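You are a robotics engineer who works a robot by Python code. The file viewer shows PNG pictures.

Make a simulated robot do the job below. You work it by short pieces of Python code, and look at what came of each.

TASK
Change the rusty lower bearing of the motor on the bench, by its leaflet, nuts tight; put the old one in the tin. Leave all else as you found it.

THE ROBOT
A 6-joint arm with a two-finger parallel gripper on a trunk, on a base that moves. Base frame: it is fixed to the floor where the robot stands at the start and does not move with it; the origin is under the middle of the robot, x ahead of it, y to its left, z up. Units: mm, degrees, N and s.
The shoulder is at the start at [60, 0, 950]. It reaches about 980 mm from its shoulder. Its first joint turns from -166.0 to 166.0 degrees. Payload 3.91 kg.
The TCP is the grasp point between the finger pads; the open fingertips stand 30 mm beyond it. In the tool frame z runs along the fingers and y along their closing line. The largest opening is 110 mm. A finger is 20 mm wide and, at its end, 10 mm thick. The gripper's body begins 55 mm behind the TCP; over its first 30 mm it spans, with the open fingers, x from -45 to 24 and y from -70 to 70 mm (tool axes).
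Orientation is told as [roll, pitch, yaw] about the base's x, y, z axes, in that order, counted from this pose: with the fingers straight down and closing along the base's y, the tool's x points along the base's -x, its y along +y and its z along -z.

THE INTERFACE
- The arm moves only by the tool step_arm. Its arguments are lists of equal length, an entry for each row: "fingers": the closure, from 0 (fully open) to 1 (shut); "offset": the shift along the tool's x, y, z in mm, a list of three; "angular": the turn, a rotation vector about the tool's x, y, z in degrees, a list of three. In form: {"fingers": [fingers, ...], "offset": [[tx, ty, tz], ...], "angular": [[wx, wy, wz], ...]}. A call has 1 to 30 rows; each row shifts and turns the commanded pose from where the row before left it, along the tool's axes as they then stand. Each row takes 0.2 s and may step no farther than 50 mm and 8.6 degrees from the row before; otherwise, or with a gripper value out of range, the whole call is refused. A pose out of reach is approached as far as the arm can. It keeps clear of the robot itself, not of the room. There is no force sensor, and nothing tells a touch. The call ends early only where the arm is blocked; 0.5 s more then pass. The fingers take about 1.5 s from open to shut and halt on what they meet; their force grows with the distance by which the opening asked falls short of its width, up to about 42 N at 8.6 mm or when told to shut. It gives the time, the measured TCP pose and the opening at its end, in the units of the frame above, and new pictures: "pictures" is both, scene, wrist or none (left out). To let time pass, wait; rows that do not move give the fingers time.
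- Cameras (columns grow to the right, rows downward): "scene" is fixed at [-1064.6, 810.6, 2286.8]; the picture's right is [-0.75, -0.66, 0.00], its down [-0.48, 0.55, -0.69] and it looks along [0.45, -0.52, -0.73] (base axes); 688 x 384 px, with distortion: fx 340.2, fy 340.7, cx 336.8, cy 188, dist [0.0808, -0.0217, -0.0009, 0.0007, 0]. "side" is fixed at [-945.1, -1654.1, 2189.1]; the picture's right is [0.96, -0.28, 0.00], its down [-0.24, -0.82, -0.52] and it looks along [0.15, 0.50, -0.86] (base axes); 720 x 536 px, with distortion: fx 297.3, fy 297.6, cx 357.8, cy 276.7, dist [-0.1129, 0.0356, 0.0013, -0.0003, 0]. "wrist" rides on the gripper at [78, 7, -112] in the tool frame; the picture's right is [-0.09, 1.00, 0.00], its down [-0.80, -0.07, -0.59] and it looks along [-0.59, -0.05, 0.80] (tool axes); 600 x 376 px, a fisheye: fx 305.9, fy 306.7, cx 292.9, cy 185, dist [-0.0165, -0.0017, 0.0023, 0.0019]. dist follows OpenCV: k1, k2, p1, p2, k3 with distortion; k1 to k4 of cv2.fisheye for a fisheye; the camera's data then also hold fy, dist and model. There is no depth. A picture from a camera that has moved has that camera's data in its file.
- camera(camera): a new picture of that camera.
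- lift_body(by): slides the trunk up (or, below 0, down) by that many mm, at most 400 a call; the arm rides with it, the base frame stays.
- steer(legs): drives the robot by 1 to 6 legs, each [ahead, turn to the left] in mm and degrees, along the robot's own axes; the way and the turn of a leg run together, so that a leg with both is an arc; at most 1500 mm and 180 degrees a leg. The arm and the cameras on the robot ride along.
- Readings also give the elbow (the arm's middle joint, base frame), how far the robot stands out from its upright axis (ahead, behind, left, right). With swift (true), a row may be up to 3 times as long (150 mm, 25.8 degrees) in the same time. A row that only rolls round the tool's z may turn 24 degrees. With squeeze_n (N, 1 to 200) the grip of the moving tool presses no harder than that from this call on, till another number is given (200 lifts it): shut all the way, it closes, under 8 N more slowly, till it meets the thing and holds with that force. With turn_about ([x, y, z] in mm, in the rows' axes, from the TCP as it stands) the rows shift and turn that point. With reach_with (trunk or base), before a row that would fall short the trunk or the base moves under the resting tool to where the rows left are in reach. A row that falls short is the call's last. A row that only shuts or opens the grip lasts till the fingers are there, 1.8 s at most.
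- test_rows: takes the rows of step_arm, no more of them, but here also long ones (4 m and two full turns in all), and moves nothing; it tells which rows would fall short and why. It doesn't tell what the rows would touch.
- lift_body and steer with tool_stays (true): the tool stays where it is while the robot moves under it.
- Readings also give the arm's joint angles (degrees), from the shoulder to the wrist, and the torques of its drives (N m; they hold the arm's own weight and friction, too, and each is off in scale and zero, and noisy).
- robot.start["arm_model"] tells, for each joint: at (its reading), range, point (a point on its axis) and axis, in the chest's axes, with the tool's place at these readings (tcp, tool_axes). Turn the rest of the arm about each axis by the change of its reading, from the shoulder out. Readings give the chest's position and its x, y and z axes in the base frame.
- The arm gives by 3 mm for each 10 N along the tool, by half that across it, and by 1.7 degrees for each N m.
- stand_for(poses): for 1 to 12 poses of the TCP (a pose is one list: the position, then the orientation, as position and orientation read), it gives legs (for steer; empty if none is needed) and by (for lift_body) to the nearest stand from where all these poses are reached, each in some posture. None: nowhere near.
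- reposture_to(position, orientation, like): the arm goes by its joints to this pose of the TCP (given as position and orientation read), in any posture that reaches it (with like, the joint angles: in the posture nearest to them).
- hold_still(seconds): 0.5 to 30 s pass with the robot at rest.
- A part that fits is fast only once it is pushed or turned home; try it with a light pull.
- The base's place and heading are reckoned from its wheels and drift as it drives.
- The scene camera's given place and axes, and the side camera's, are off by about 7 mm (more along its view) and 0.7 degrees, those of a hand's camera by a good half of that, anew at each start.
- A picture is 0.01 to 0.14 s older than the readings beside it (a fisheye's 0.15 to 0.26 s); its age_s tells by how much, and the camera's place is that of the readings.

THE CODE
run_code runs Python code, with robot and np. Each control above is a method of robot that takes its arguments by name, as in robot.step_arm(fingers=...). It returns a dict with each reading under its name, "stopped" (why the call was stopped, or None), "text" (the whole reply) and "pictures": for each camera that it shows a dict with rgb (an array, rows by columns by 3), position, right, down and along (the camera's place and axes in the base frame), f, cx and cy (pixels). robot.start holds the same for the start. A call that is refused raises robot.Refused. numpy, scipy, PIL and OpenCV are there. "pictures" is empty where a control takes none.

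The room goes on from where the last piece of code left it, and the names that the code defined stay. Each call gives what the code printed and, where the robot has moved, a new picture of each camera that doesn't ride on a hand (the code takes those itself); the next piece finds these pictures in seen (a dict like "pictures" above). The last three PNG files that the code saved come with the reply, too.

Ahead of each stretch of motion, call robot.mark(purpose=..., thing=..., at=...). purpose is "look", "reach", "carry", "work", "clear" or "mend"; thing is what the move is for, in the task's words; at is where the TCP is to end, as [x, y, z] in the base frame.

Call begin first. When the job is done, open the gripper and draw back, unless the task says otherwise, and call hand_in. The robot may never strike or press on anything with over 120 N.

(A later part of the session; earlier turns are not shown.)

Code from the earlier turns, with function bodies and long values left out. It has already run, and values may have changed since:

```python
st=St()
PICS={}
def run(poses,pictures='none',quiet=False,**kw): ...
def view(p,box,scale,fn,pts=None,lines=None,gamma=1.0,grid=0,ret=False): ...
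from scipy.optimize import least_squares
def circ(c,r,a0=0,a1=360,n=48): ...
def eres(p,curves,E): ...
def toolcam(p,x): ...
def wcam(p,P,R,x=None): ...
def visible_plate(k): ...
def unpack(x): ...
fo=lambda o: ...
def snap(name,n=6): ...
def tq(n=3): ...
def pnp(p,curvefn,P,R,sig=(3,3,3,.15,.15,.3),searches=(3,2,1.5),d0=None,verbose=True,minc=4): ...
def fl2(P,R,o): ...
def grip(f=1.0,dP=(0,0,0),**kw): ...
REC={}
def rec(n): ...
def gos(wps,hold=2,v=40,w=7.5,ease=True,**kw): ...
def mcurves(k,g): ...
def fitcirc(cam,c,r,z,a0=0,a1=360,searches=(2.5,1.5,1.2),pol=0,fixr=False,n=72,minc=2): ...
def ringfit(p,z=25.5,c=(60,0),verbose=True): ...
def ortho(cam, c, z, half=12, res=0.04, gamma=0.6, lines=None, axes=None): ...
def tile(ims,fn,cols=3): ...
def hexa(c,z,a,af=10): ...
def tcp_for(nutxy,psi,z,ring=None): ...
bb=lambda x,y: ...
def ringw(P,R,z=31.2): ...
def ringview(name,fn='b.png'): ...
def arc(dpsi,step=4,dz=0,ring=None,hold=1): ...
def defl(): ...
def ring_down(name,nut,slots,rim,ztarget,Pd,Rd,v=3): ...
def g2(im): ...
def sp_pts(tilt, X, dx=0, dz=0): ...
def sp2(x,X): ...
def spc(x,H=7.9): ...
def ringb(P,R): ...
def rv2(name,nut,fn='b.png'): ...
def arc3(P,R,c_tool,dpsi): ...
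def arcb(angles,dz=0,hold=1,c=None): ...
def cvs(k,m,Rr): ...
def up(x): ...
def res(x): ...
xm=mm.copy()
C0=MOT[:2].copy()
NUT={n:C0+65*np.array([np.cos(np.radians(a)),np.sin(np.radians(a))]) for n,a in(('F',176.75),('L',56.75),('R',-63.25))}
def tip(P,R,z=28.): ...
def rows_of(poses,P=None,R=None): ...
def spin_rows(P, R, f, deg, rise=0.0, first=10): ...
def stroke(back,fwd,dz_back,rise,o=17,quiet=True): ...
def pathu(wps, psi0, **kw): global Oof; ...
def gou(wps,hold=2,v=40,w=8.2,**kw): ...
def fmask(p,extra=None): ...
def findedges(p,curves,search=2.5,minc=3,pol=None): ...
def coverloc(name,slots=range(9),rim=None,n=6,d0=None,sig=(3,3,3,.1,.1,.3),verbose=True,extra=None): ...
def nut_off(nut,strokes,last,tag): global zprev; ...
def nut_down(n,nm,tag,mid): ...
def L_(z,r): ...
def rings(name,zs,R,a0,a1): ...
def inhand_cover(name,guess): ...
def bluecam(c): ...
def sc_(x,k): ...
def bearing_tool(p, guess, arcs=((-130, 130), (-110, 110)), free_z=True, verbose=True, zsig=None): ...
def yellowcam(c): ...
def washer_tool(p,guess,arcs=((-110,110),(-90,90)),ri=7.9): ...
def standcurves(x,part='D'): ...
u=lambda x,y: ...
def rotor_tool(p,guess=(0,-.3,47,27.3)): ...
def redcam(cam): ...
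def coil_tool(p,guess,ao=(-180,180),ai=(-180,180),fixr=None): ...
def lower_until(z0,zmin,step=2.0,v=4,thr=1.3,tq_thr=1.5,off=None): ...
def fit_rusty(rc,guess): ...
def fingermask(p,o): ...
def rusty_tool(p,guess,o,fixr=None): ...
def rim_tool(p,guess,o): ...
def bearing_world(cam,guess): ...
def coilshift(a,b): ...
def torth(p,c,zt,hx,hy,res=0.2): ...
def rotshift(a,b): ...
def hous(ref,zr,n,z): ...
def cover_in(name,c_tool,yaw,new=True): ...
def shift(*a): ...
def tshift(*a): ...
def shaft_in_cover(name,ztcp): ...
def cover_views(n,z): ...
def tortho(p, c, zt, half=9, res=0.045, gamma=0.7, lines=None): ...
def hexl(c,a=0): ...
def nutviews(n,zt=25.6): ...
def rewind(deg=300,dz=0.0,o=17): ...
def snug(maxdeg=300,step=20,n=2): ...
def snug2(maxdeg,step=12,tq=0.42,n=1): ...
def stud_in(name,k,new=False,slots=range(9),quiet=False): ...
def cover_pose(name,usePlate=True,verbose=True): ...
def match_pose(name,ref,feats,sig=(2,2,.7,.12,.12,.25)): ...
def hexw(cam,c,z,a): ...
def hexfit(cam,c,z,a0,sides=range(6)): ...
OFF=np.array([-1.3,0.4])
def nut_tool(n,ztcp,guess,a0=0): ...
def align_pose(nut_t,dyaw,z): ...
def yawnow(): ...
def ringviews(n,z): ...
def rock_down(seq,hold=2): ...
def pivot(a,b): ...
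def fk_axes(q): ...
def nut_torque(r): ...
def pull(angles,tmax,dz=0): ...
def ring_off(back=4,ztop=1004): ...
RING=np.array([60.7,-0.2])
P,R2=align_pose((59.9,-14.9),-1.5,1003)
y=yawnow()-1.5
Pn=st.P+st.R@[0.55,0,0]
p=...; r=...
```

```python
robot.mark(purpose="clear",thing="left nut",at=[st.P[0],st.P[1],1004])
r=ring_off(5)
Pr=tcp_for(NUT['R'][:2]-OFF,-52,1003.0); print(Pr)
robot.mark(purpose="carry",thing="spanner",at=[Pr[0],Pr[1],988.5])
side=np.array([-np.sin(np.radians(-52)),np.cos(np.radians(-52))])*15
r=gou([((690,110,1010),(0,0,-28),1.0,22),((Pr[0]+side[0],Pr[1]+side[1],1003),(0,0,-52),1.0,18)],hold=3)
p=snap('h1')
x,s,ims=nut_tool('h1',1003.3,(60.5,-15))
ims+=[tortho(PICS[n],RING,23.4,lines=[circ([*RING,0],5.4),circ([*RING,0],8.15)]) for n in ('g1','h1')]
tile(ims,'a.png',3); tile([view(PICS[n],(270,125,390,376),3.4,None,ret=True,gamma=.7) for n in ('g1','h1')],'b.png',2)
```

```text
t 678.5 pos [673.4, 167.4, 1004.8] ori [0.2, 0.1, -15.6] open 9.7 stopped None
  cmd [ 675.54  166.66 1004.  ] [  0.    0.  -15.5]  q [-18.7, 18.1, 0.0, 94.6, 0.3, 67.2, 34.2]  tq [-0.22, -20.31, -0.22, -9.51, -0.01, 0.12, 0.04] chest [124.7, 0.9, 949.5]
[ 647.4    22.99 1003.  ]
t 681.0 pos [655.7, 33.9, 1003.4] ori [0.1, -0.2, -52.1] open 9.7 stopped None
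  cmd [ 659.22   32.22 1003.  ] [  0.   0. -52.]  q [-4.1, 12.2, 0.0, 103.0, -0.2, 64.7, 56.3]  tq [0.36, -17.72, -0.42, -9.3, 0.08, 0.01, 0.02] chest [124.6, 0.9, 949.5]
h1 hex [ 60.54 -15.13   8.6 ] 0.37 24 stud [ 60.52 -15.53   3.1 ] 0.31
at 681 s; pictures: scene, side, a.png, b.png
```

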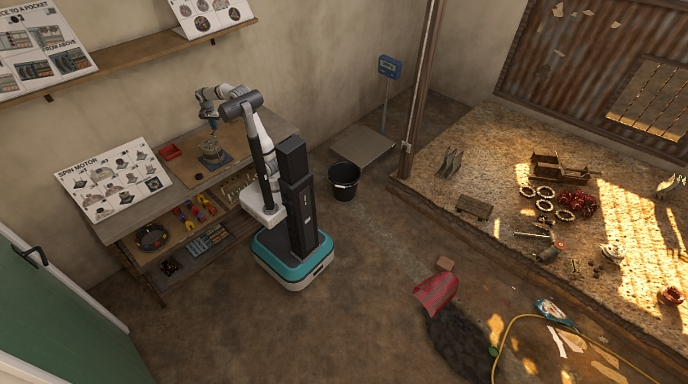

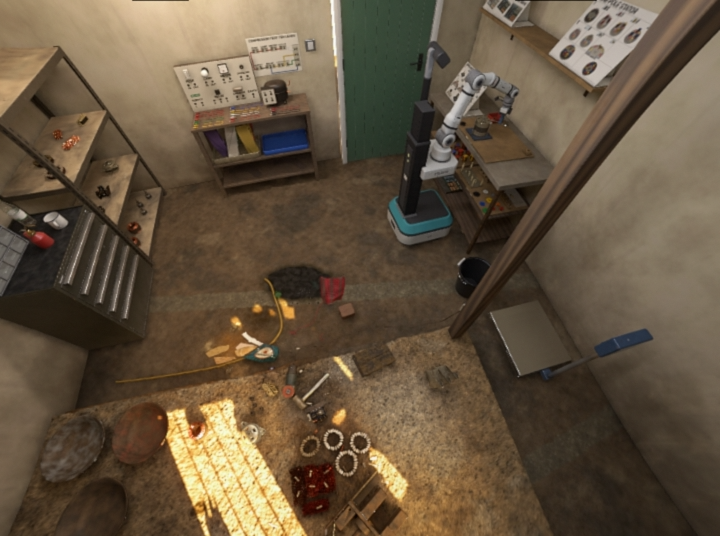

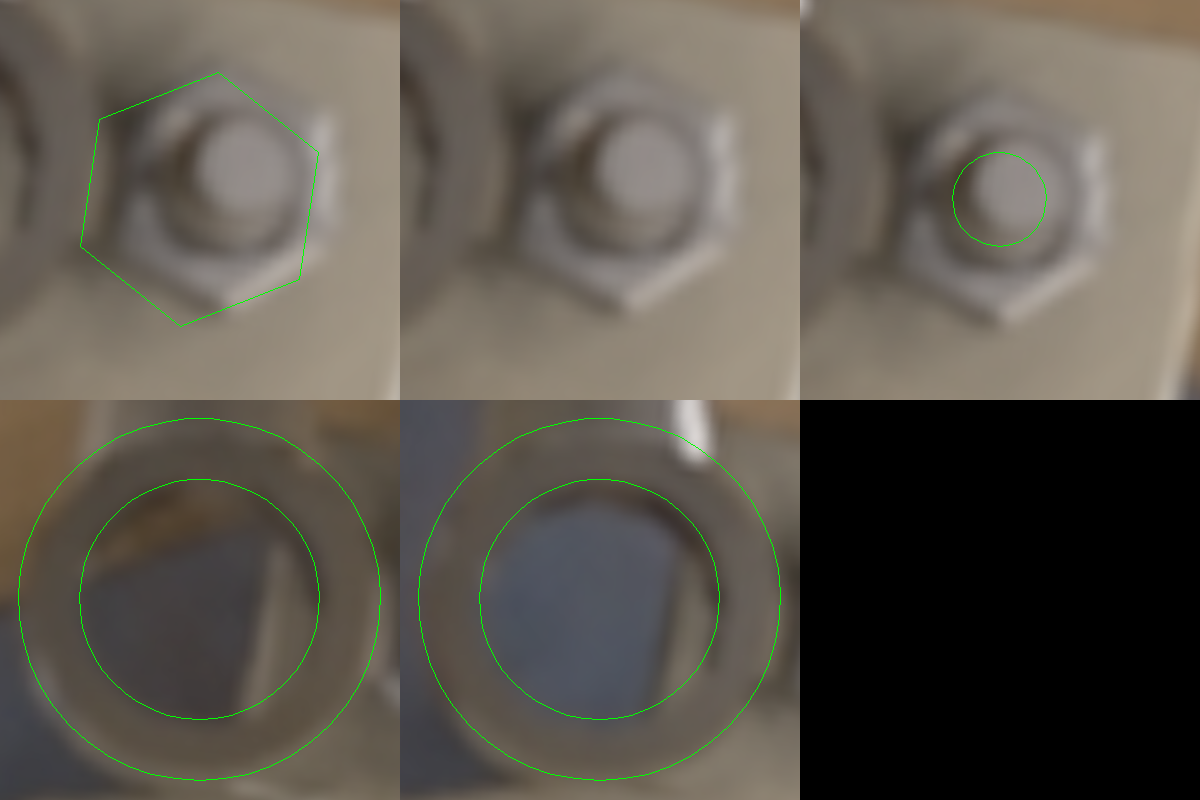

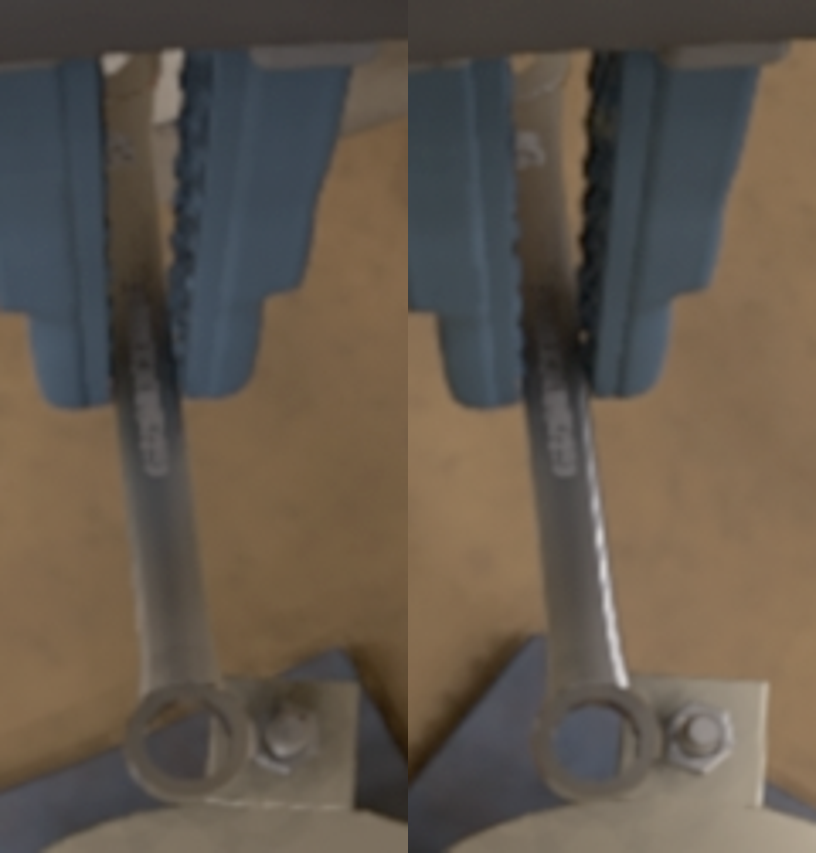

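```python
RING=np.array([60.85,-0.35]); CB=np.array([RING[0],RING[1],28.0])
P,R2=align_pose((60.05,-16.15),0.7,1003); y=yawnow()+0.7; print(P,y)
r=gou([(P,(0,0,y),1.0,5),((P[0],P[1],996.5),(0,0,y),1.0,2.5)],hold=2)
p=snap('h2'); z=r['position'][2]
tile(ringviews('h2',997.0)+[tortho(p,RING,23.4,gamma=.5),tortho(p,RING,997-961.0,gamma=.5),tortho(p,RING,997-967.7,gamma=.5)],'a.png',3)
```

```text
[ 647.85   22.33 1003.  ] -51.3
t 682.9 pos [646.7, 23.8, 998.2] ori [0.0, -0.1, -51.5] open 9.7 stopped None
  cmd [647.85  22.33 996.5 ] [  0.    0.  -51.3]  q [-2.9, 11.0, 0.0, 105.7, -0.2, 63.2, 54.6]  tq [0.28, -17.59, -0.28, -9.2, 0.04, 0.05, 0.06] chest [124.7, 0.9, 949.5]
at 683 s; pictures: scene, side, a.png
```

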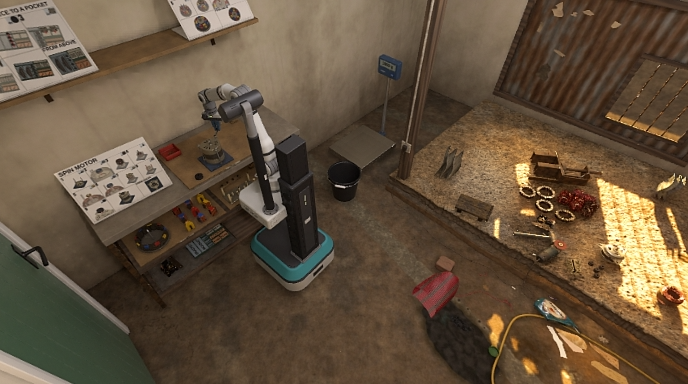

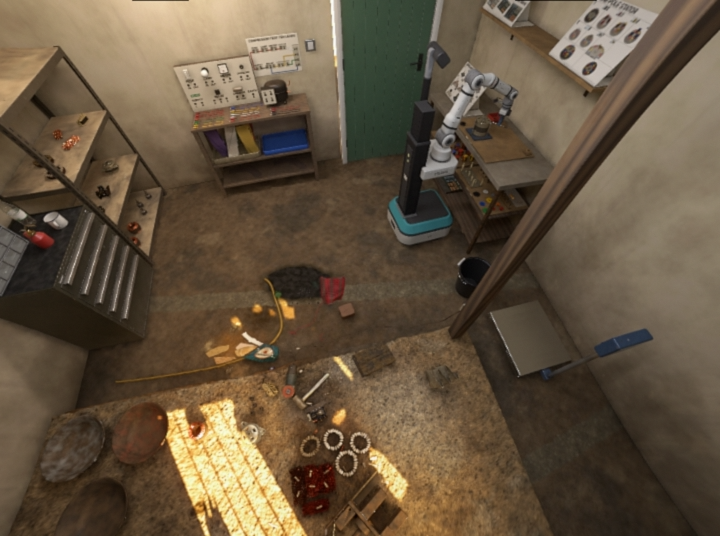

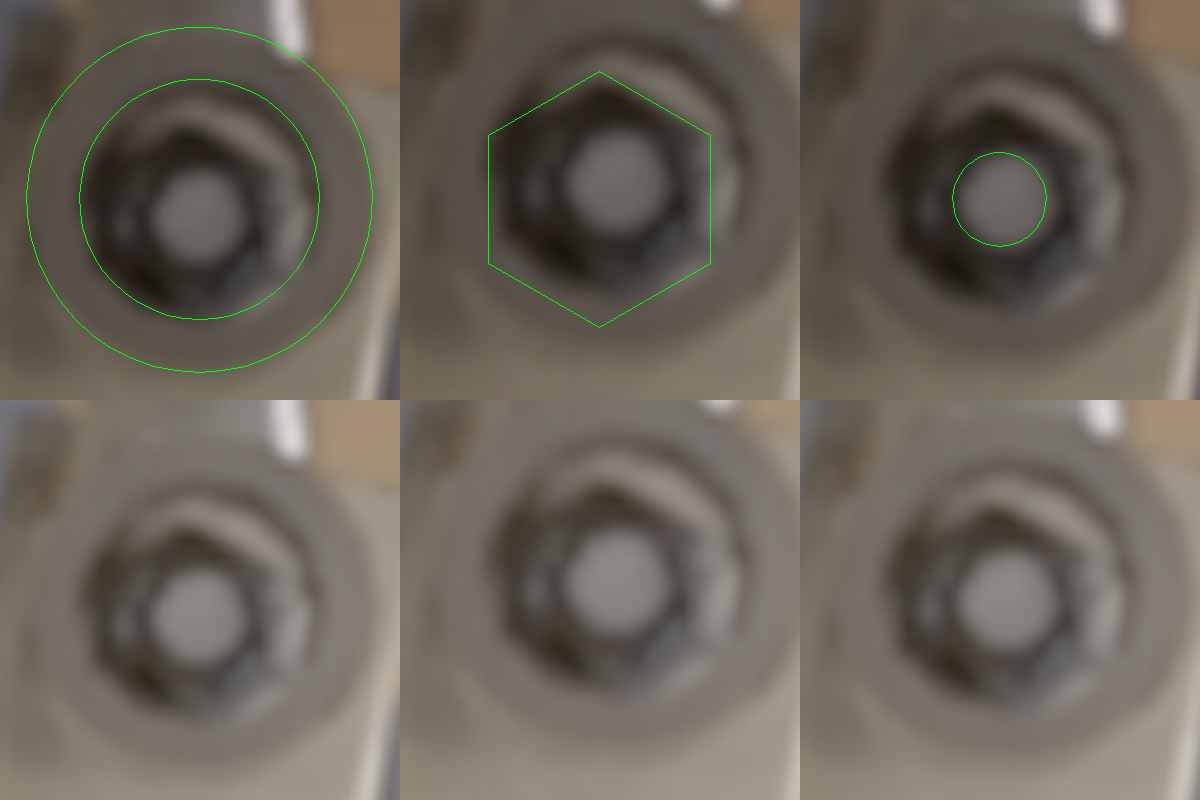

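```python
robot.mark(purpose="work",thing="right nut",at=[st.P[0],st.P[1],988.6])
Pn=st.P+st.R@[0.0,-0.3,0]; Pn[2]=995.0
r=run([(Pn,st.R.copy(),1.0)],quiet=True)
r=rock_down([(0,993.6),(1.5,992.8),(-1.5,992.1),(1.5,991.4),(0,990.5)])
p=snap('h3'); pivot('h2','h3'); ims=ringviews('h3',r['position'][2])
if abs(shift('h2','h3',(298,135,324,195))[0][1])<0.6:
    r=rock_down([(0,989.3),(0,988.2)],hold=1); p=snap('h4'); pivot('h2','h4')
    if abs(shift('h2','h4',(298,135,324,195))[0][1])<1.2:
        print(pull([25,50,70,81,89],1.45)); r=run([(st.P,st.R,1.0)],quiet=True); print(nut_torque(r),r['orientation']); p=snap('h5')
        s=stud_in('h5','R'); cover_pose('h5'); ims+=ringviews('h5',r['position'][2])
tile(ims,'a.png',3)
```

```text
t 685.0 pos [644.5, 23.3, 993.2] ori [0.3, 0.0, -51.4] open 9.7 stopped None
  cmd [647.61  22.14 990.5 ] [  0.    0.  -51.3]  q [-2.8, 11.2, 0.0, 106.4, 0.1, 62.2, 54.2]  tq [-0.65, -16.64, -0.38, -8.02, 0.2, 0.64, 0.02] chest [124.9, 0.8, 949.5]
mark (array([ 0.01, -0.15], dtype=float32), 0.994) shank (array([-0.06,  0.28], dtype=float32), 0.992) ring (array([-0.42, -0.15], dtype=float32), 0.922)
t 685.7 pos [644.5, 24.0, 988.6] ori [0.3, 0.2, -51.5] open 9.7 stopped None
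  cmd [647.61  22.14 988.2 ] [  0.    0.  -51.3]  q [-2.7, 11.3, 0.0, 106.7, 0.3, 61.9, 54.1]  tq [0.89, -16.75, 0.06, -7.63, -0.48, 0.5, -0.07] chest [124.8, 1.0, 949.5]
mark (array([ 0.03, -0.13], dtype=float32), 0.993) shank (array([-0.06,  0.34], dtype=float32), 0.989) ring (array([-0.44, -0.05], dtype=float32), 0.935)
pull 25 yaw -75.8 lag 0.5 F [-4.6 -3. ] T 0.52 tq7 0.25 open 9.8 z 988.8
pull 50 yaw -100.5 lag 0.8 F [-6.9 -1. ] T 0.9 tq7 0.51 open 9.8 z 989.0
pull 70 yaw -120.0 lag 1.3 F [-9.5  3.5] T 1.09 tq7 0.51 open 9.9 z 988.0
pull 81 yaw -131.0 lag 1.3 F [-7.5  7.7] T 1.26 tq7 0.64 open 9.7 z 989.4
pull 89 yaw -138.9 lag 1.4 F [-8.7  8.2] T 1.42 tq7 0.69 open 9.8 z 988.5
(89, np.float64(1.4163224068355953))
[-8.96  6.03 -1.31] [0.7, 0.4, -139.1]
h5 stud R in tool [60.65 -1.89 21.52] TCP [564.12  29.58 988.79] yaw -138.51 rms 0.1 118 111
h5 tilt 0.37 toward -47 centre [-0.1   0.11 -1.1 ] ears dz {'F': np.float64(-0.79), 'L': np.float64(-1.0), 'R': np.float64(-1.5)}
at 692 s; pictures: scene, side, a.png
```

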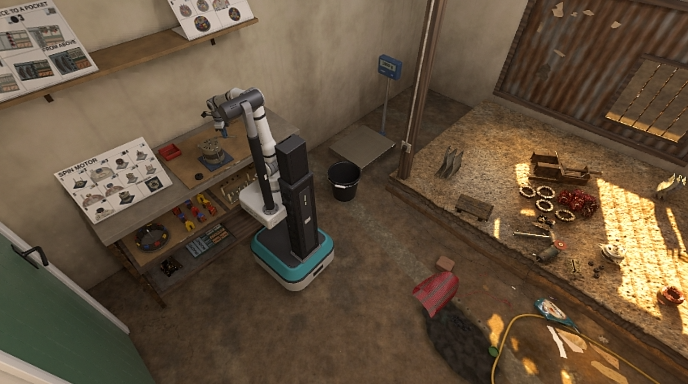

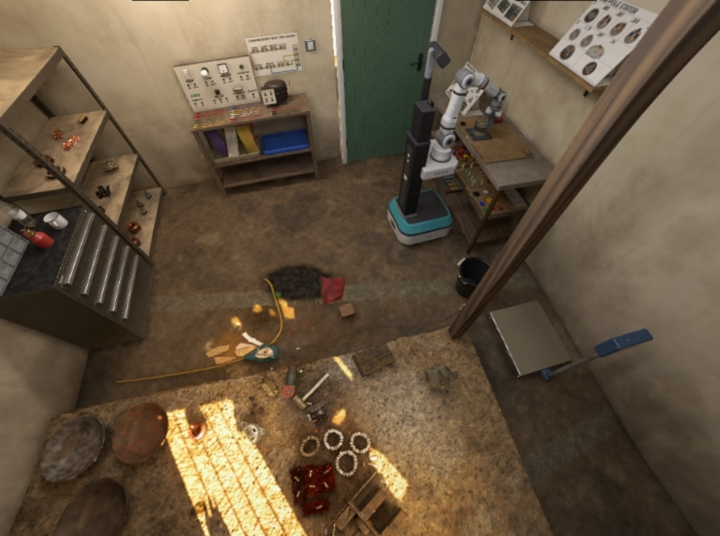

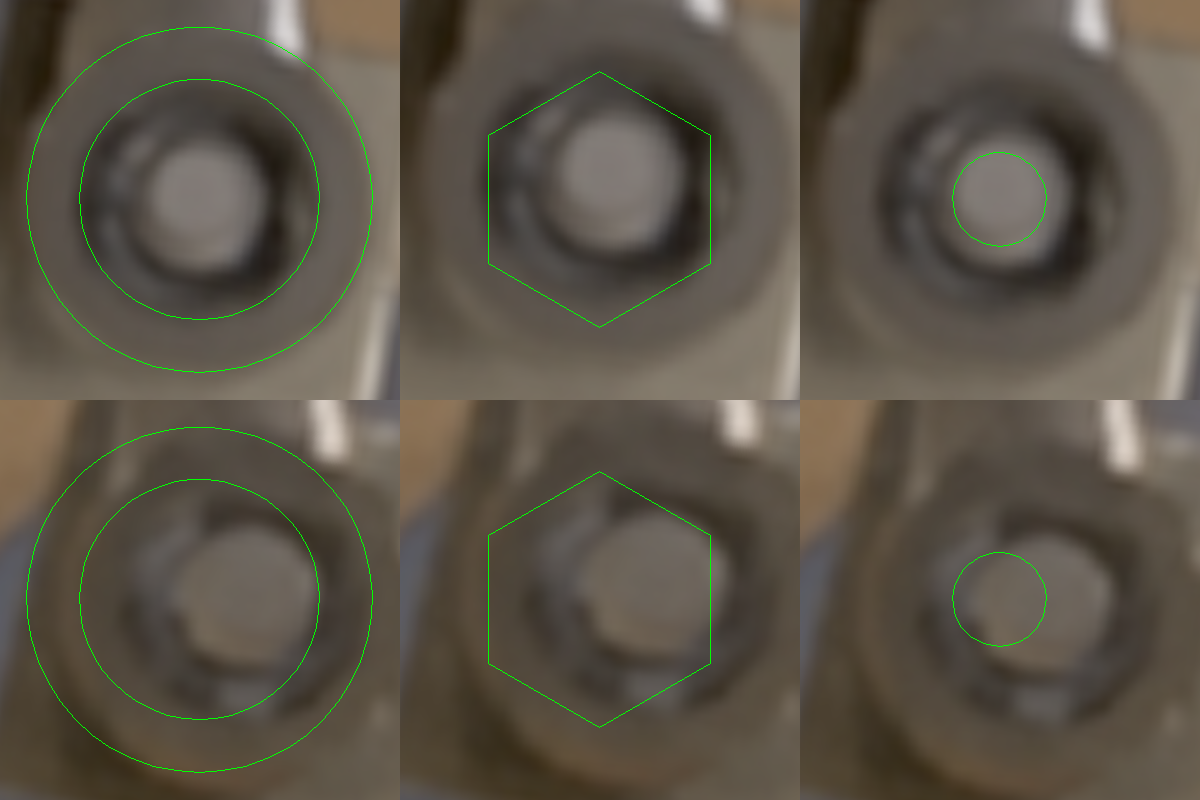

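```python
robot.mark(purpose="clear",thing="right nut",at=[st.P[0],st.P[1],1004])
r=ring_off(5.5)
robot.mark(purpose="carry",thing="spanner",at=[795.6,57,863])
r=gou([((620,5,1012),(0,0,-120),1.0,26),((760,40,990),(0,0,-82),1.0,32),((795.6,57,920),(0,0,-71),1.0,30),((795.6,57,868),(0,0,-71),1.0,16)],hold=2)
p=snap('i1'); print('mark',shift('f2','i1',(298,135,324,195)))
r=gou([((795.6,57,862.9),None,1.0,2.5)],hold=2); p=snap('i2'); print('mark',shift('f2','i2',(298,135,324,195)),'ring',shift('f2','i2',(300,335,350,376)))
tile([view(PICS[n],(270,125,370,376),3.4,None,ret=True,gamma=.7) for n in ('f2','i1','i2')],'a.png',3)
for n in ['A1','A2','A3','B1','B2','B3','B4','B5','B6']: print(n,PICS[n].get('cmdP'),PICS[n]['tcp'],PICS[n]['ori'],PICS[n]['opening'])
print(REC['pulley_on'],REC['pulley_down'],REC['pulley_rel'])
```

```text
t 692.8 pos [563.3, 27.8, 1004.5] ori [0.1, 0.1, -134.8] open 9.3 stopped None
  cmd [ 566.66   25.99 1004.  ] [   0.     0.  -134.8]  q [-4.0, -0.4, 0.0, 118.3, 0.1, 62.0, 138.8]  tq [0.17, -11.28, -0.33, -9.0, 0.03, 0.06, 0.06] chest [124.8, 0.3, 948.9]
t 696.1 pos [793.3, 58.2, 869.5] ori [0.0, 0.3, -71.1] open 9.3 stopped None
  cmd [795.6  57.  868. ] [  0.   0. -71.]  q [-5.3, 38.4, 0.0, 83.8, 0.2, 57.7, 76.3]  tq [0.31, -28.26, -0.27, -8.57, 0.06, 0.11, 0.08] chest [125.1, 0.3, 948.8]
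mark (array([-0.11, -0.51], dtype=float32), 0.963)
t 697.4 pos [793.8, 58.1, 864.0] ori [0.0, 0.1, -71.2] open 9.3 stopped None
  cmd [795.6  57.  862.9] [  0.   0. -71.]  q [-5.3, 38.7, 0.0, 84.2, 0.3, 57.1, 76.3]  tq [0.17, -27.99, -0.05, -8.33, 0.03, 0.04, 0.07] chest [125.0, 0.3, 948.9]
mark (array([-0.08, -0.34], dtype=float32), 0.981) ring (array([0.52, 1.32], dtype=float32), 0.972)
A1 None [ 553.5  215.6 1092.9] [0.1 0.3 0.1] 110.1
A2 None [ 556.4  214.8 1092.6] [0.  0.3 0.1] 110.1
A3 [ 583.  120. 1035.] [ 580.8  119.7 1035.2] [-0.2  0.1  0.1] 110.1
B1 [582.2 127.4 984. ] [580.9 127.7 986.5] [ 0.  -0.1  0.2] 59.5
B2 [582.2 128.5 984. ] [579.8 129.8 987.5] [0.  0.1 0.1] 44.7
B3 [ 582.2  128.5 1022. ] [ 580.5  129.8 1022.4] [0.  0.1 0.1] 44.7
B4 [522. 285. 869.] [519.9 285.4 870.2] [0.  0.1 0.1] 44.7
B5 [522.  285.  862.5] [520.2 284.6 863.9] [0.  0.1 0.1] 44.7
B6 [522.  285.  859.5] [521.7 285.3 862.2] [-0.1  0.   0.1] 44.7
{'P': array([582.2, 128.5, 984. ]), 'R': array([[-1.,  0.,  0.],
       [ 0.,  1.,  0.],
       [ 0.,  0., -1.]]), 'meas': array([579.8, 129.8, 987.5]), 'ori': array([0. , 0.1, 0.1]), 'o': 44.7} {'P': array([522. , 285. , 859.5]), 'R': array([[-1.,  0.,  0.],
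       [ 0.,  1.,  0.],
       [ 0.,  0., -1.]]), 'meas': array([521.7, 285.3, 862.2]), 'ori': array([-0.1,  0. ,  0.1]), 'o': 44.7} {'P': array([522. , 285. , 860.5]), 'R': array([[-1.,  0.,  0.],
       [ 0.,  1.,  0.],
       [ 0.,  0., -1.]]), 'meas': array([521.5, 285.2, 862.2]), 'ori': array([-0.1,  0. ,  0. ]), 'o': 61.7}
at 697 s; pictures: scene, side, a.png
```

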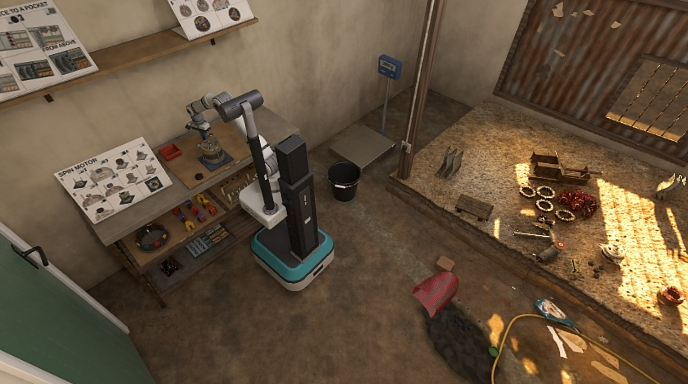

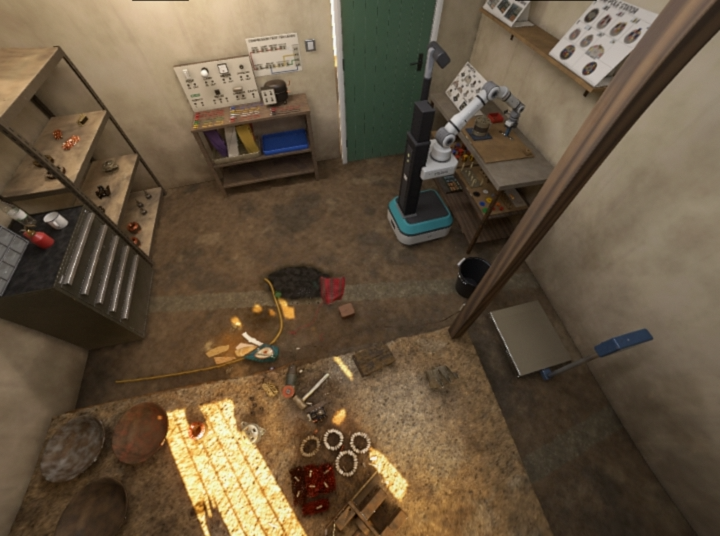

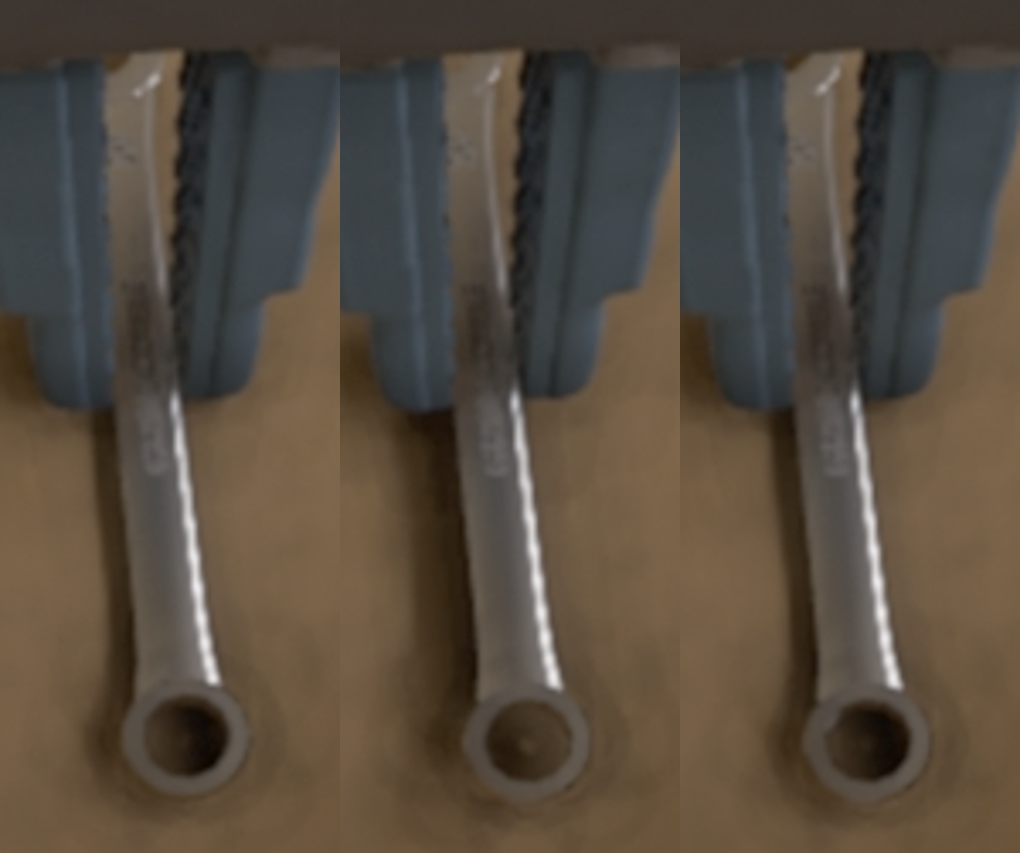

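```python
robot.mark(purpose="clear",thing="spanner",at=[795.6,57,920])
r=run([(st.P.copy(),st.R.copy(),fo(26))]*2,quiet=True); snap('i3')
r=gou([((795.6,57,900),None,fo(26),20)],hold=0,quiet=True)
robot.mark(purpose="reach",thing="pulley",at=[522,285,863.2])
r=gou([((770,100,985),(0,0,-56),fo(45),40),((660,250,1000),(0,0,-20),fo(62),42),((535,285,965),(0,0,0),fo(62),40),((522,285,900),(0,0,0),fo(62),22)],hold=3)
p=snap('j1')
tile([view(PICS[n],(240,160,390,320),4,None,ret=True,gamma=.6) for n in ('j1','B2','B3')],'a.png',3)
view(p,(0,0,600,376),2,'b.png',gamma=.7)
```

```text
t 703.0 pos [520.4, 286.8, 901.0] ori [0.3, 0.0, -0.3] open 61.3 stopped None
  cmd [522. 285. 900.] [0. 0. 0.]  q [-40.4, 15.0, 0.0, 117.1, 0.3, 47.7, 40.6]  tq [0.3, -17.27, -0.36, -8.18, 0.05, 0.12, 0.04] chest [124.9, 0.3, 948.8]
at 703 s; pictures: scene, side, a.png, b.png
```

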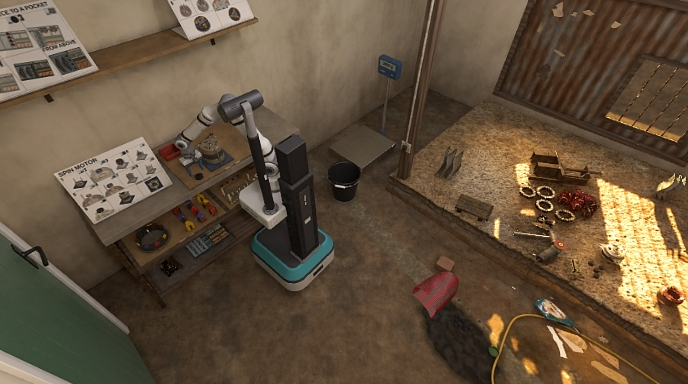

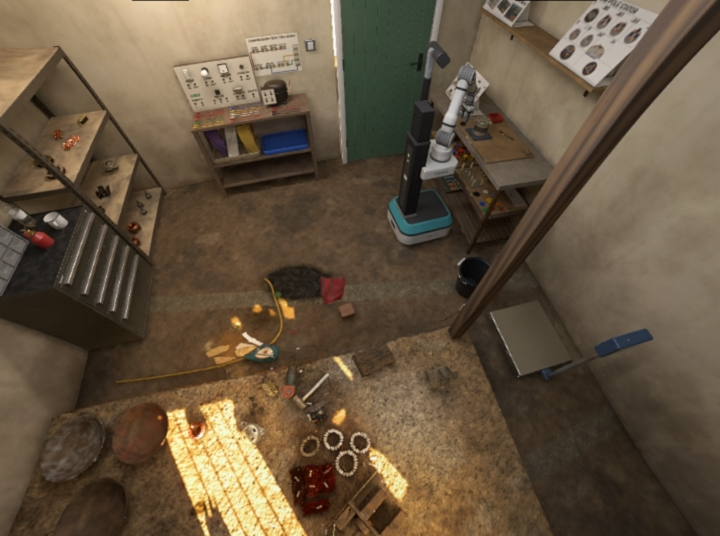

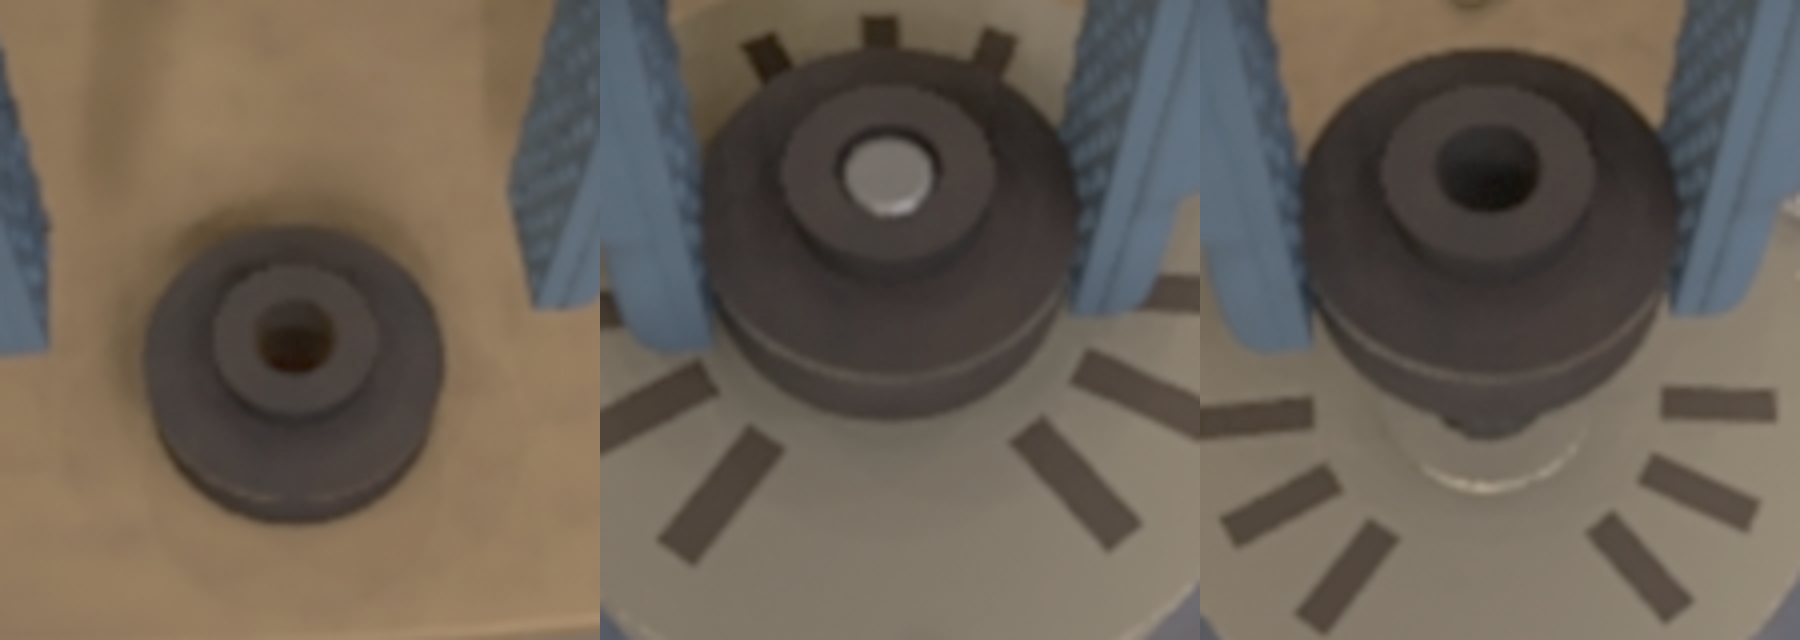

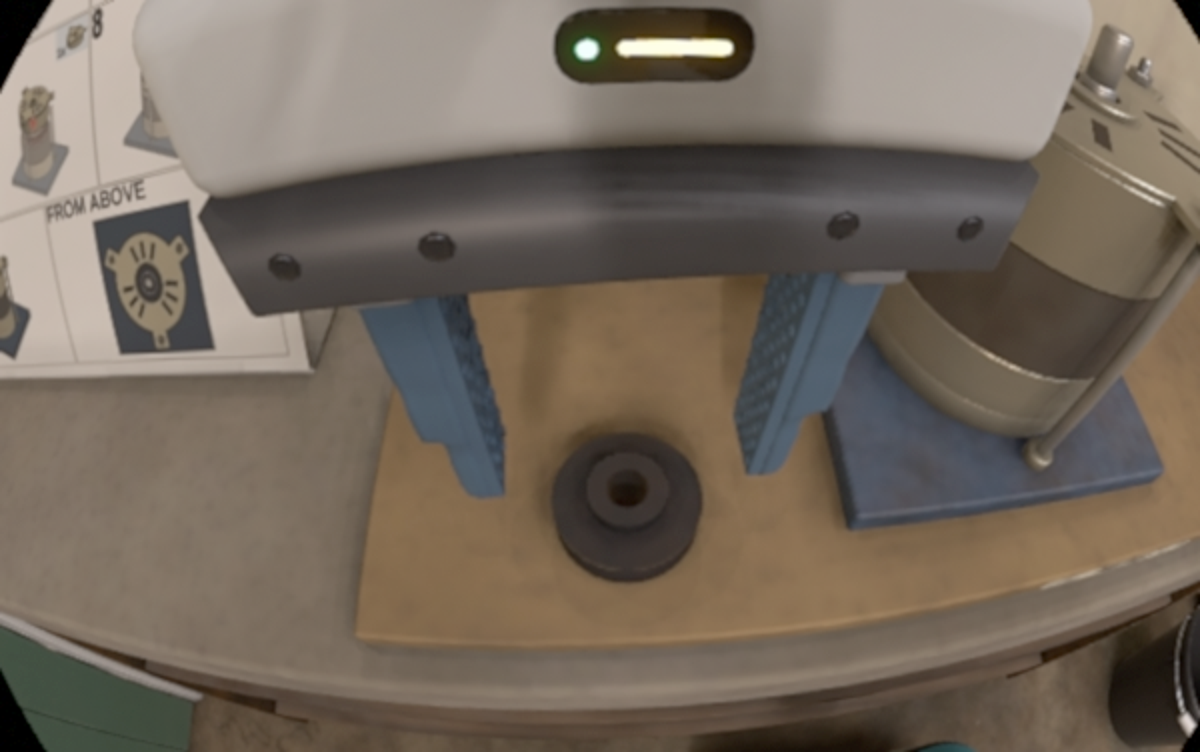

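```python
def pulley_tool(n,guess,radii=None,zs=100):
    tc=toolcam(PICS[n],xm); tc.pop('mask',None); tc.pop('_f',None)
    x=np.array(list(guess)+list(radii or (12.0,6.0)),float)
    cf=lambda x:[circ(x[:3],x[3],0,360,60),circ(x[:3],x[4],0,360,40),circ([x[0],x[1],x[2]+8],22.9,120,240,24)]
    for sr in (3,2,1.2):
        E=findedges(tc,cf(x),search=sr,minc=1.5)
        f=least_squares(lambda x:np.r_[eres(tc,cf(x)[:2],E[:2])/.3,(x[2]-guess[2])/zs,(x[3:]-np.array(radii))/.01 if radii else []],x,loss='soft_l1'); x=f.x
    print(n,'pulley',x.round(2),round(np.std(f.fun)*.3,2),len(f.fun)); return x,cf(x)[:2]
for n in ('B2','B3'): stud_in(n,'F')
xb3,L3=pulley_tool('B3',(0.3,-.3,7.8),zs=.01)
xb2,L2=pulley_tool('B2',(0.3,-.3,7.8),zs=.01)
PR=tuple(xb3[3:])
xj,Lj=pulley_tool('j1',(1,-1.5,48.7),PR); xj2,Lj=pulley_tool('j1',(1,-1.5,48.7),PR,zs=.01)
tile([view(toolcam(PICS[n],xm),(270,170,355,275),6,None,ret=True,gamma=.5,lines=L) for n,L in (('j1',Lj),('B3',L3))],'a.png',3)
```

```text
B2 stud F in tool [65.91  3.17 19.31] TCP [580.35 129.84 986.99] yaw 0.17 rms 0.19 131 116
B3 stud F in tool [66.93  3.38 54.24] TCP [ 581.43  129.6  1021.87] yaw 0.12 rms 0.21 140 124
B3 pulley [-1.25 -0.35  7.8  12.26  6.25] 0.24 101
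B2 pulley [-1.06 -0.34  7.8  12.25  4.79] 0.47 93
j1 pulley [-2.37 -1.96 54.56 12.26  6.24] 0.25 103
j1 pulley [ 0.49 -1.58 48.7  11.94  6.12] 1.02 103
at 703 s; pictures: a.png
```

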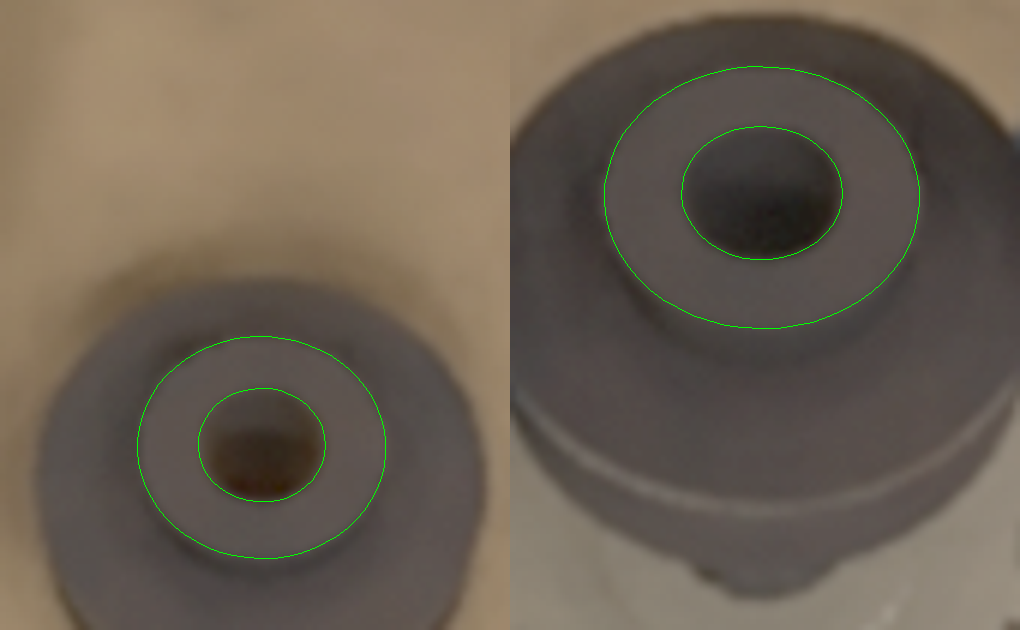

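```python
PR=(11.95,6.1); pulley_tool('B3',(1.0,-.3,4.5),PR); pulley_tool('j1',(0,-1.5,49.5),PR)
r=gou([((522,283.7,880),None,fo(58),14),((522,283.7,863.0),None,fo(57),7)],hold=1,quiet=True)
r=grip(1.0); r=run([(st.P,st.R,1.0)],quiet=True); rec('pulley_on2'); p=snap('j2'); xp,Lp=pulley_tool('j2',(0,-.3,11.8),PR)
if 43.5<r['opening']<46:
    robot.mark(purpose="carry",thing="pulley",at=[580.6,128.5,994])
    r=gou([((522,283.7,900),None,1.0,20),((526,272,1020),None,1.0,42),((575,142,1030),None,1.0,40),((580.6,128.6,1019),None,1.0,10)],hold=3)
    s=stud_in('j3','F',new=True); p=PICS['j3']; print('axis in tool',(p['R'].T@(np.r_[C0,982]-p['P'])).round(2)); xp,Lp=pulley_tool('j3',xp[:3],PR)
    view(toolcam(p,xm),(220,150,410,340),5,'a.png',gamma=.6,lines=Lp)
```

```text
B3 pulley [ 0.71 -0.13  4.9  11.95  6.1 ] 0.25 103
j1 pulley [-0.38 -1.7  50.49 11.95  6.09] 0.26 103
t 706.0 pos [521.5, 285.1, 864.7] ori [0.2, 0.0, -0.3] open 44.5 stopped None
  cmd [522.  283.7 863. ] [0. 0. 0.]  q [-40.3, 18.5, 0.0, 119.3, 0.3, 42.1, 40.4]  tq [0.37, -18.2, -0.14, -7.07, 0.05, 0.12, 0.03] chest [124.9, 0.3, 948.8]
j2 pulley [ 0.71 -0.14 11.7  11.95  6.1 ] 0.29 103
t 709.4 pos [578.3, 128.8, 1020.0] ori [0.2, 0.0, -0.3] open 44.5 stopped None
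  cmd [ 580.6  128.6 1019. ] [0. 0. 0.]  q [-18.0, 3.5, 0.0, 111.5, 0.3, 64.9, 18.2]  tq [-0.1, -14.2, -0.27, -9.03, 0.06, 0.11, 0.08] chest [124.9, 0.3, 948.8]
j3 stud F in tool [64.53  3.78 51.73] TCP [ 578.98  129.03 1019.4 ] yaw 0.14 rms 0.17 139 123
axis in tool [-0.35 -0.01 37.4 ]
j3 pulley [ 0.65 -0.16 11.75 11.95  6.1 ] 0.27 98
at 709 s; pictures: scene, side, a.png
```

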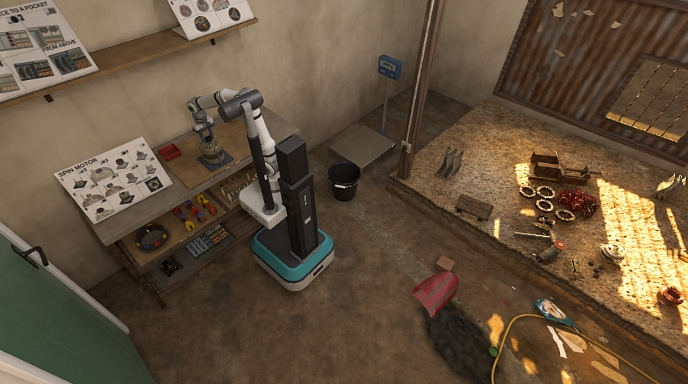

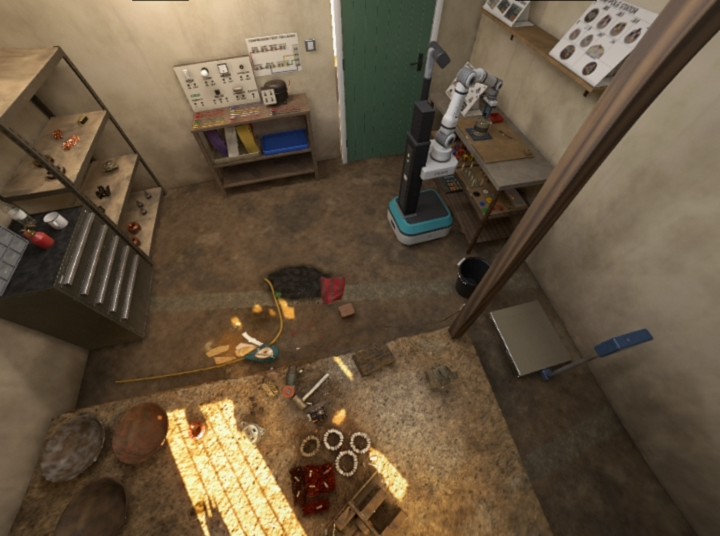

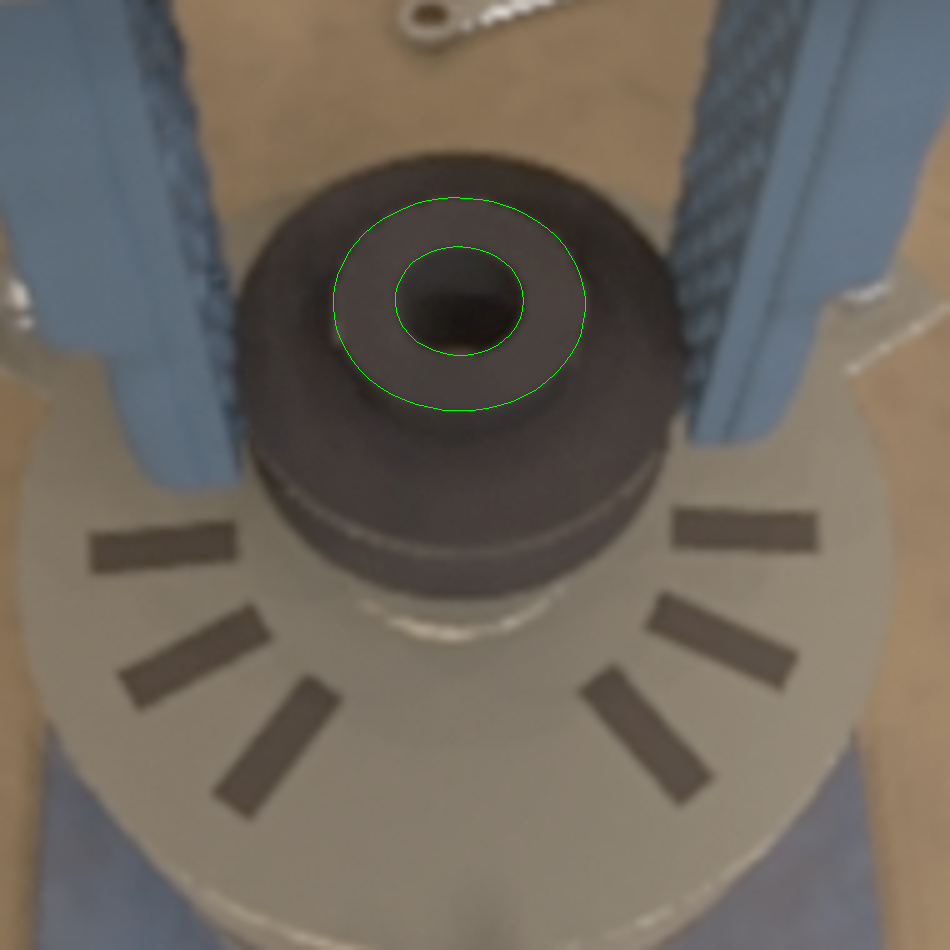

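```python
ims=[]
for n in ('b9','d3','d8','e2','f8','g5','h5','M3'):
    if 'P' not in PICS[n]: stud_in(n,'F')
    cam=wcam(PICS[n],PICS[n]['P'],PICS[n]['R'])
    ims.append(ortho(cam,C0,982.0,half=9,res=0.06,gamma=.7,lines=[circ([*C0,0],4.5)]))
    print(n,(cam['position'][:2]-C0).round(0),round(cam['position'][2]-982))
tile(ims,'a.png',4)
```

```text
b9 [106.  19.] 128
d3 [106. -72.] 131
d8 [79.  3.] 117
e2 [-16.  66.] 117
f8 [-67. -16.] 117
g5 [22. 70.] 117
h5 [ 48. -54.] 118
M3 [  5. -32.] 121
at 709 s; pictures: a.png
```

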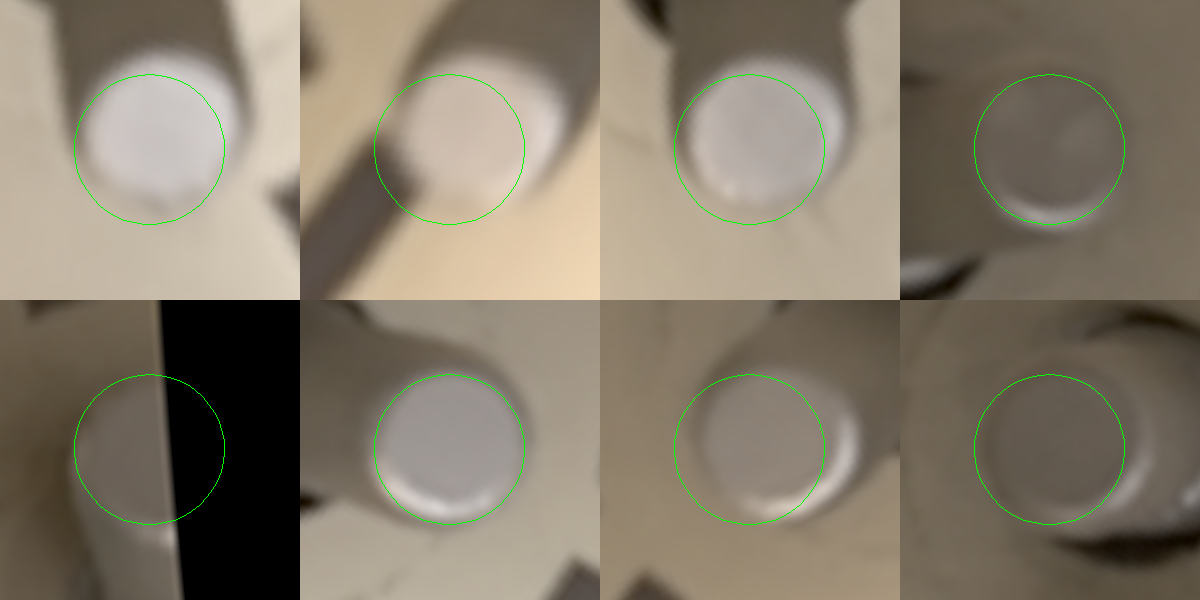

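```python
SH=np.array([C0[0]+0.25,C0[1]-0.63])
robot.mark(purpose="work",thing="pulley",at=[581.7,128.1,994])
r=gou([((581.7,128.1,1013.8),None,1.0,2.5)],hold=2)
s=stud_in('j4','F',new=True); p=PICS['j4']; a=p['R'].T@(np.r_[SH,981.2]-p['P']); print('shaft in tool',a.round(2)); xp,Lp=pulley_tool('j4',xp[:3],PR)
```

```text
t 711.0 pos [580.1, 128.4, 1014.8] ori [0.2, 0.0, -0.3] open 44.5 stopped None
  cmd [ 581.7  128.1 1013.8] [0. 0. 0.]  q [-18.0, 4.0, 0.0, 111.7, 0.3, 64.3, 18.2]  tq [-0.28, -14.54, -0.03, -8.91, -0.08, -0.02, 0.08] chest [124.9, 0.3, 948.8]
j4 stud F in tool [66.22  3.53 47.41] TCP [ 580.68  129.31 1015.05] yaw 0.16 rms 0.3 142 122
shaft in tool [ 1.09 -0.92 33.85]
j4 pulley [ 0.64 -0.14 11.75 11.95  6.1 ] 0.28 101
at 711 s; pictures: scene, side
```

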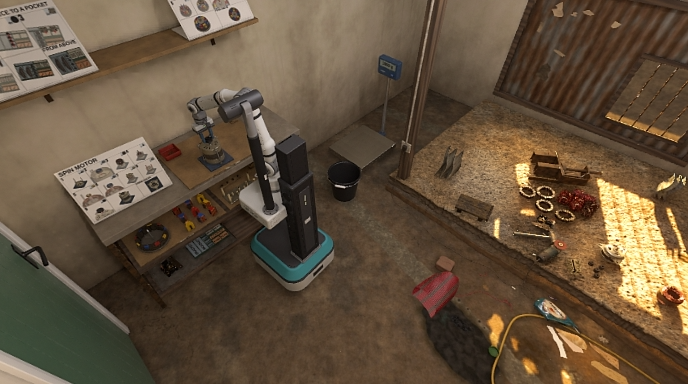

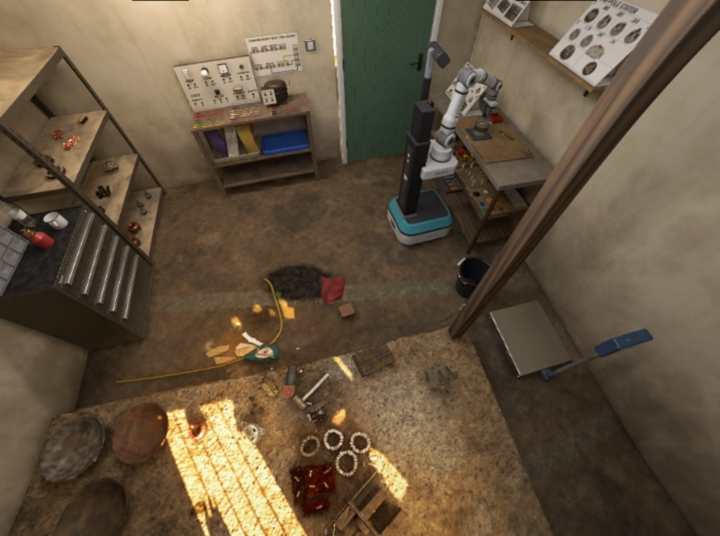

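```python
r=gou([((581.4,127.45,1013.0),None,1.0,2),((581.4,127.45,1008),None,1.0,2)],hold=2)
s=stud_in('j5','F',new=True); p=PICS['j5']; a=p['R'].T@(np.r_[SH,981.2]-p['P']); print('shaft in tool',a.round(2)); xp,Lp=pulley_tool('j5',xp[:3],PR)
if p['P'][2]<1010:
    r=gou([((581.4,127.45,997),None,1.0,4),((581.4,127.45,990.5),None,1.0,2.5)],hold=2)
    s=stud_in('j6','F',new=True); xp,Lp=pulley_tool('j6',xp[:3],PR); print('hub top z',PICS['j6']['P'][2]-xp[2],'was',PICS['B2']['P'][2]-4.9)
    tile([view(PICS[n],(240,160,390,320),4,None,ret=True,gamma=.6) for n in ('B2','j6')],'a.png',3)
```

```text
t 712.5 pos [579.9, 127.7, 1008.9] ori [0.2, 0.0, -0.3] open 44.5 stopped None
  cmd [ 581.4   127.45 1008.  ] [0. 0. 0.]  q [-17.9, 4.2, 0.0, 112.4, 0.3, 63.3, 18.1]  tq [0.27, -13.67, -0.33, -9.15, 0.11, 0.07, 0.0] chest [124.9, 0.3, 948.8]
j5 stud F in tool [65.31  3.84 41.53] TCP [ 579.77  129.14 1009.19] yaw 0.28 rms 0.24 134 117
shaft in tool [ 0.19 -0.74 27.99]
j5 pulley [ 0.78 -0.12 11.6  11.95  6.1 ] 0.24 102
t 714.4 pos [579.4, 126.7, 995.1] ori [0.2, -0.1, -0.3] open 44.5 stopped None
  cmd [581.4  127.45 990.5 ] [0. 0. 0.]  q [-17.9, 5.0, 0.0, 113.9, 0.2, 61.0, 18.1]  tq [0.24, -11.24, -0.19, -6.58, 0.04, 0.01, 0.03] chest [124.6, 0.2, 948.9]
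j6 stud F in tool [65.44  4.64 26.62] TCP [579.83 128.38 994.44] yaw 0.27 rms 0.16 139 125
j6 pulley [ 0.63 -0.12 11.8  11.95  6.1 ] 0.29 92
hub top z 982.6431682909729 was 982.0933975198935
at 714 s; pictures: scene, side, a.png
```

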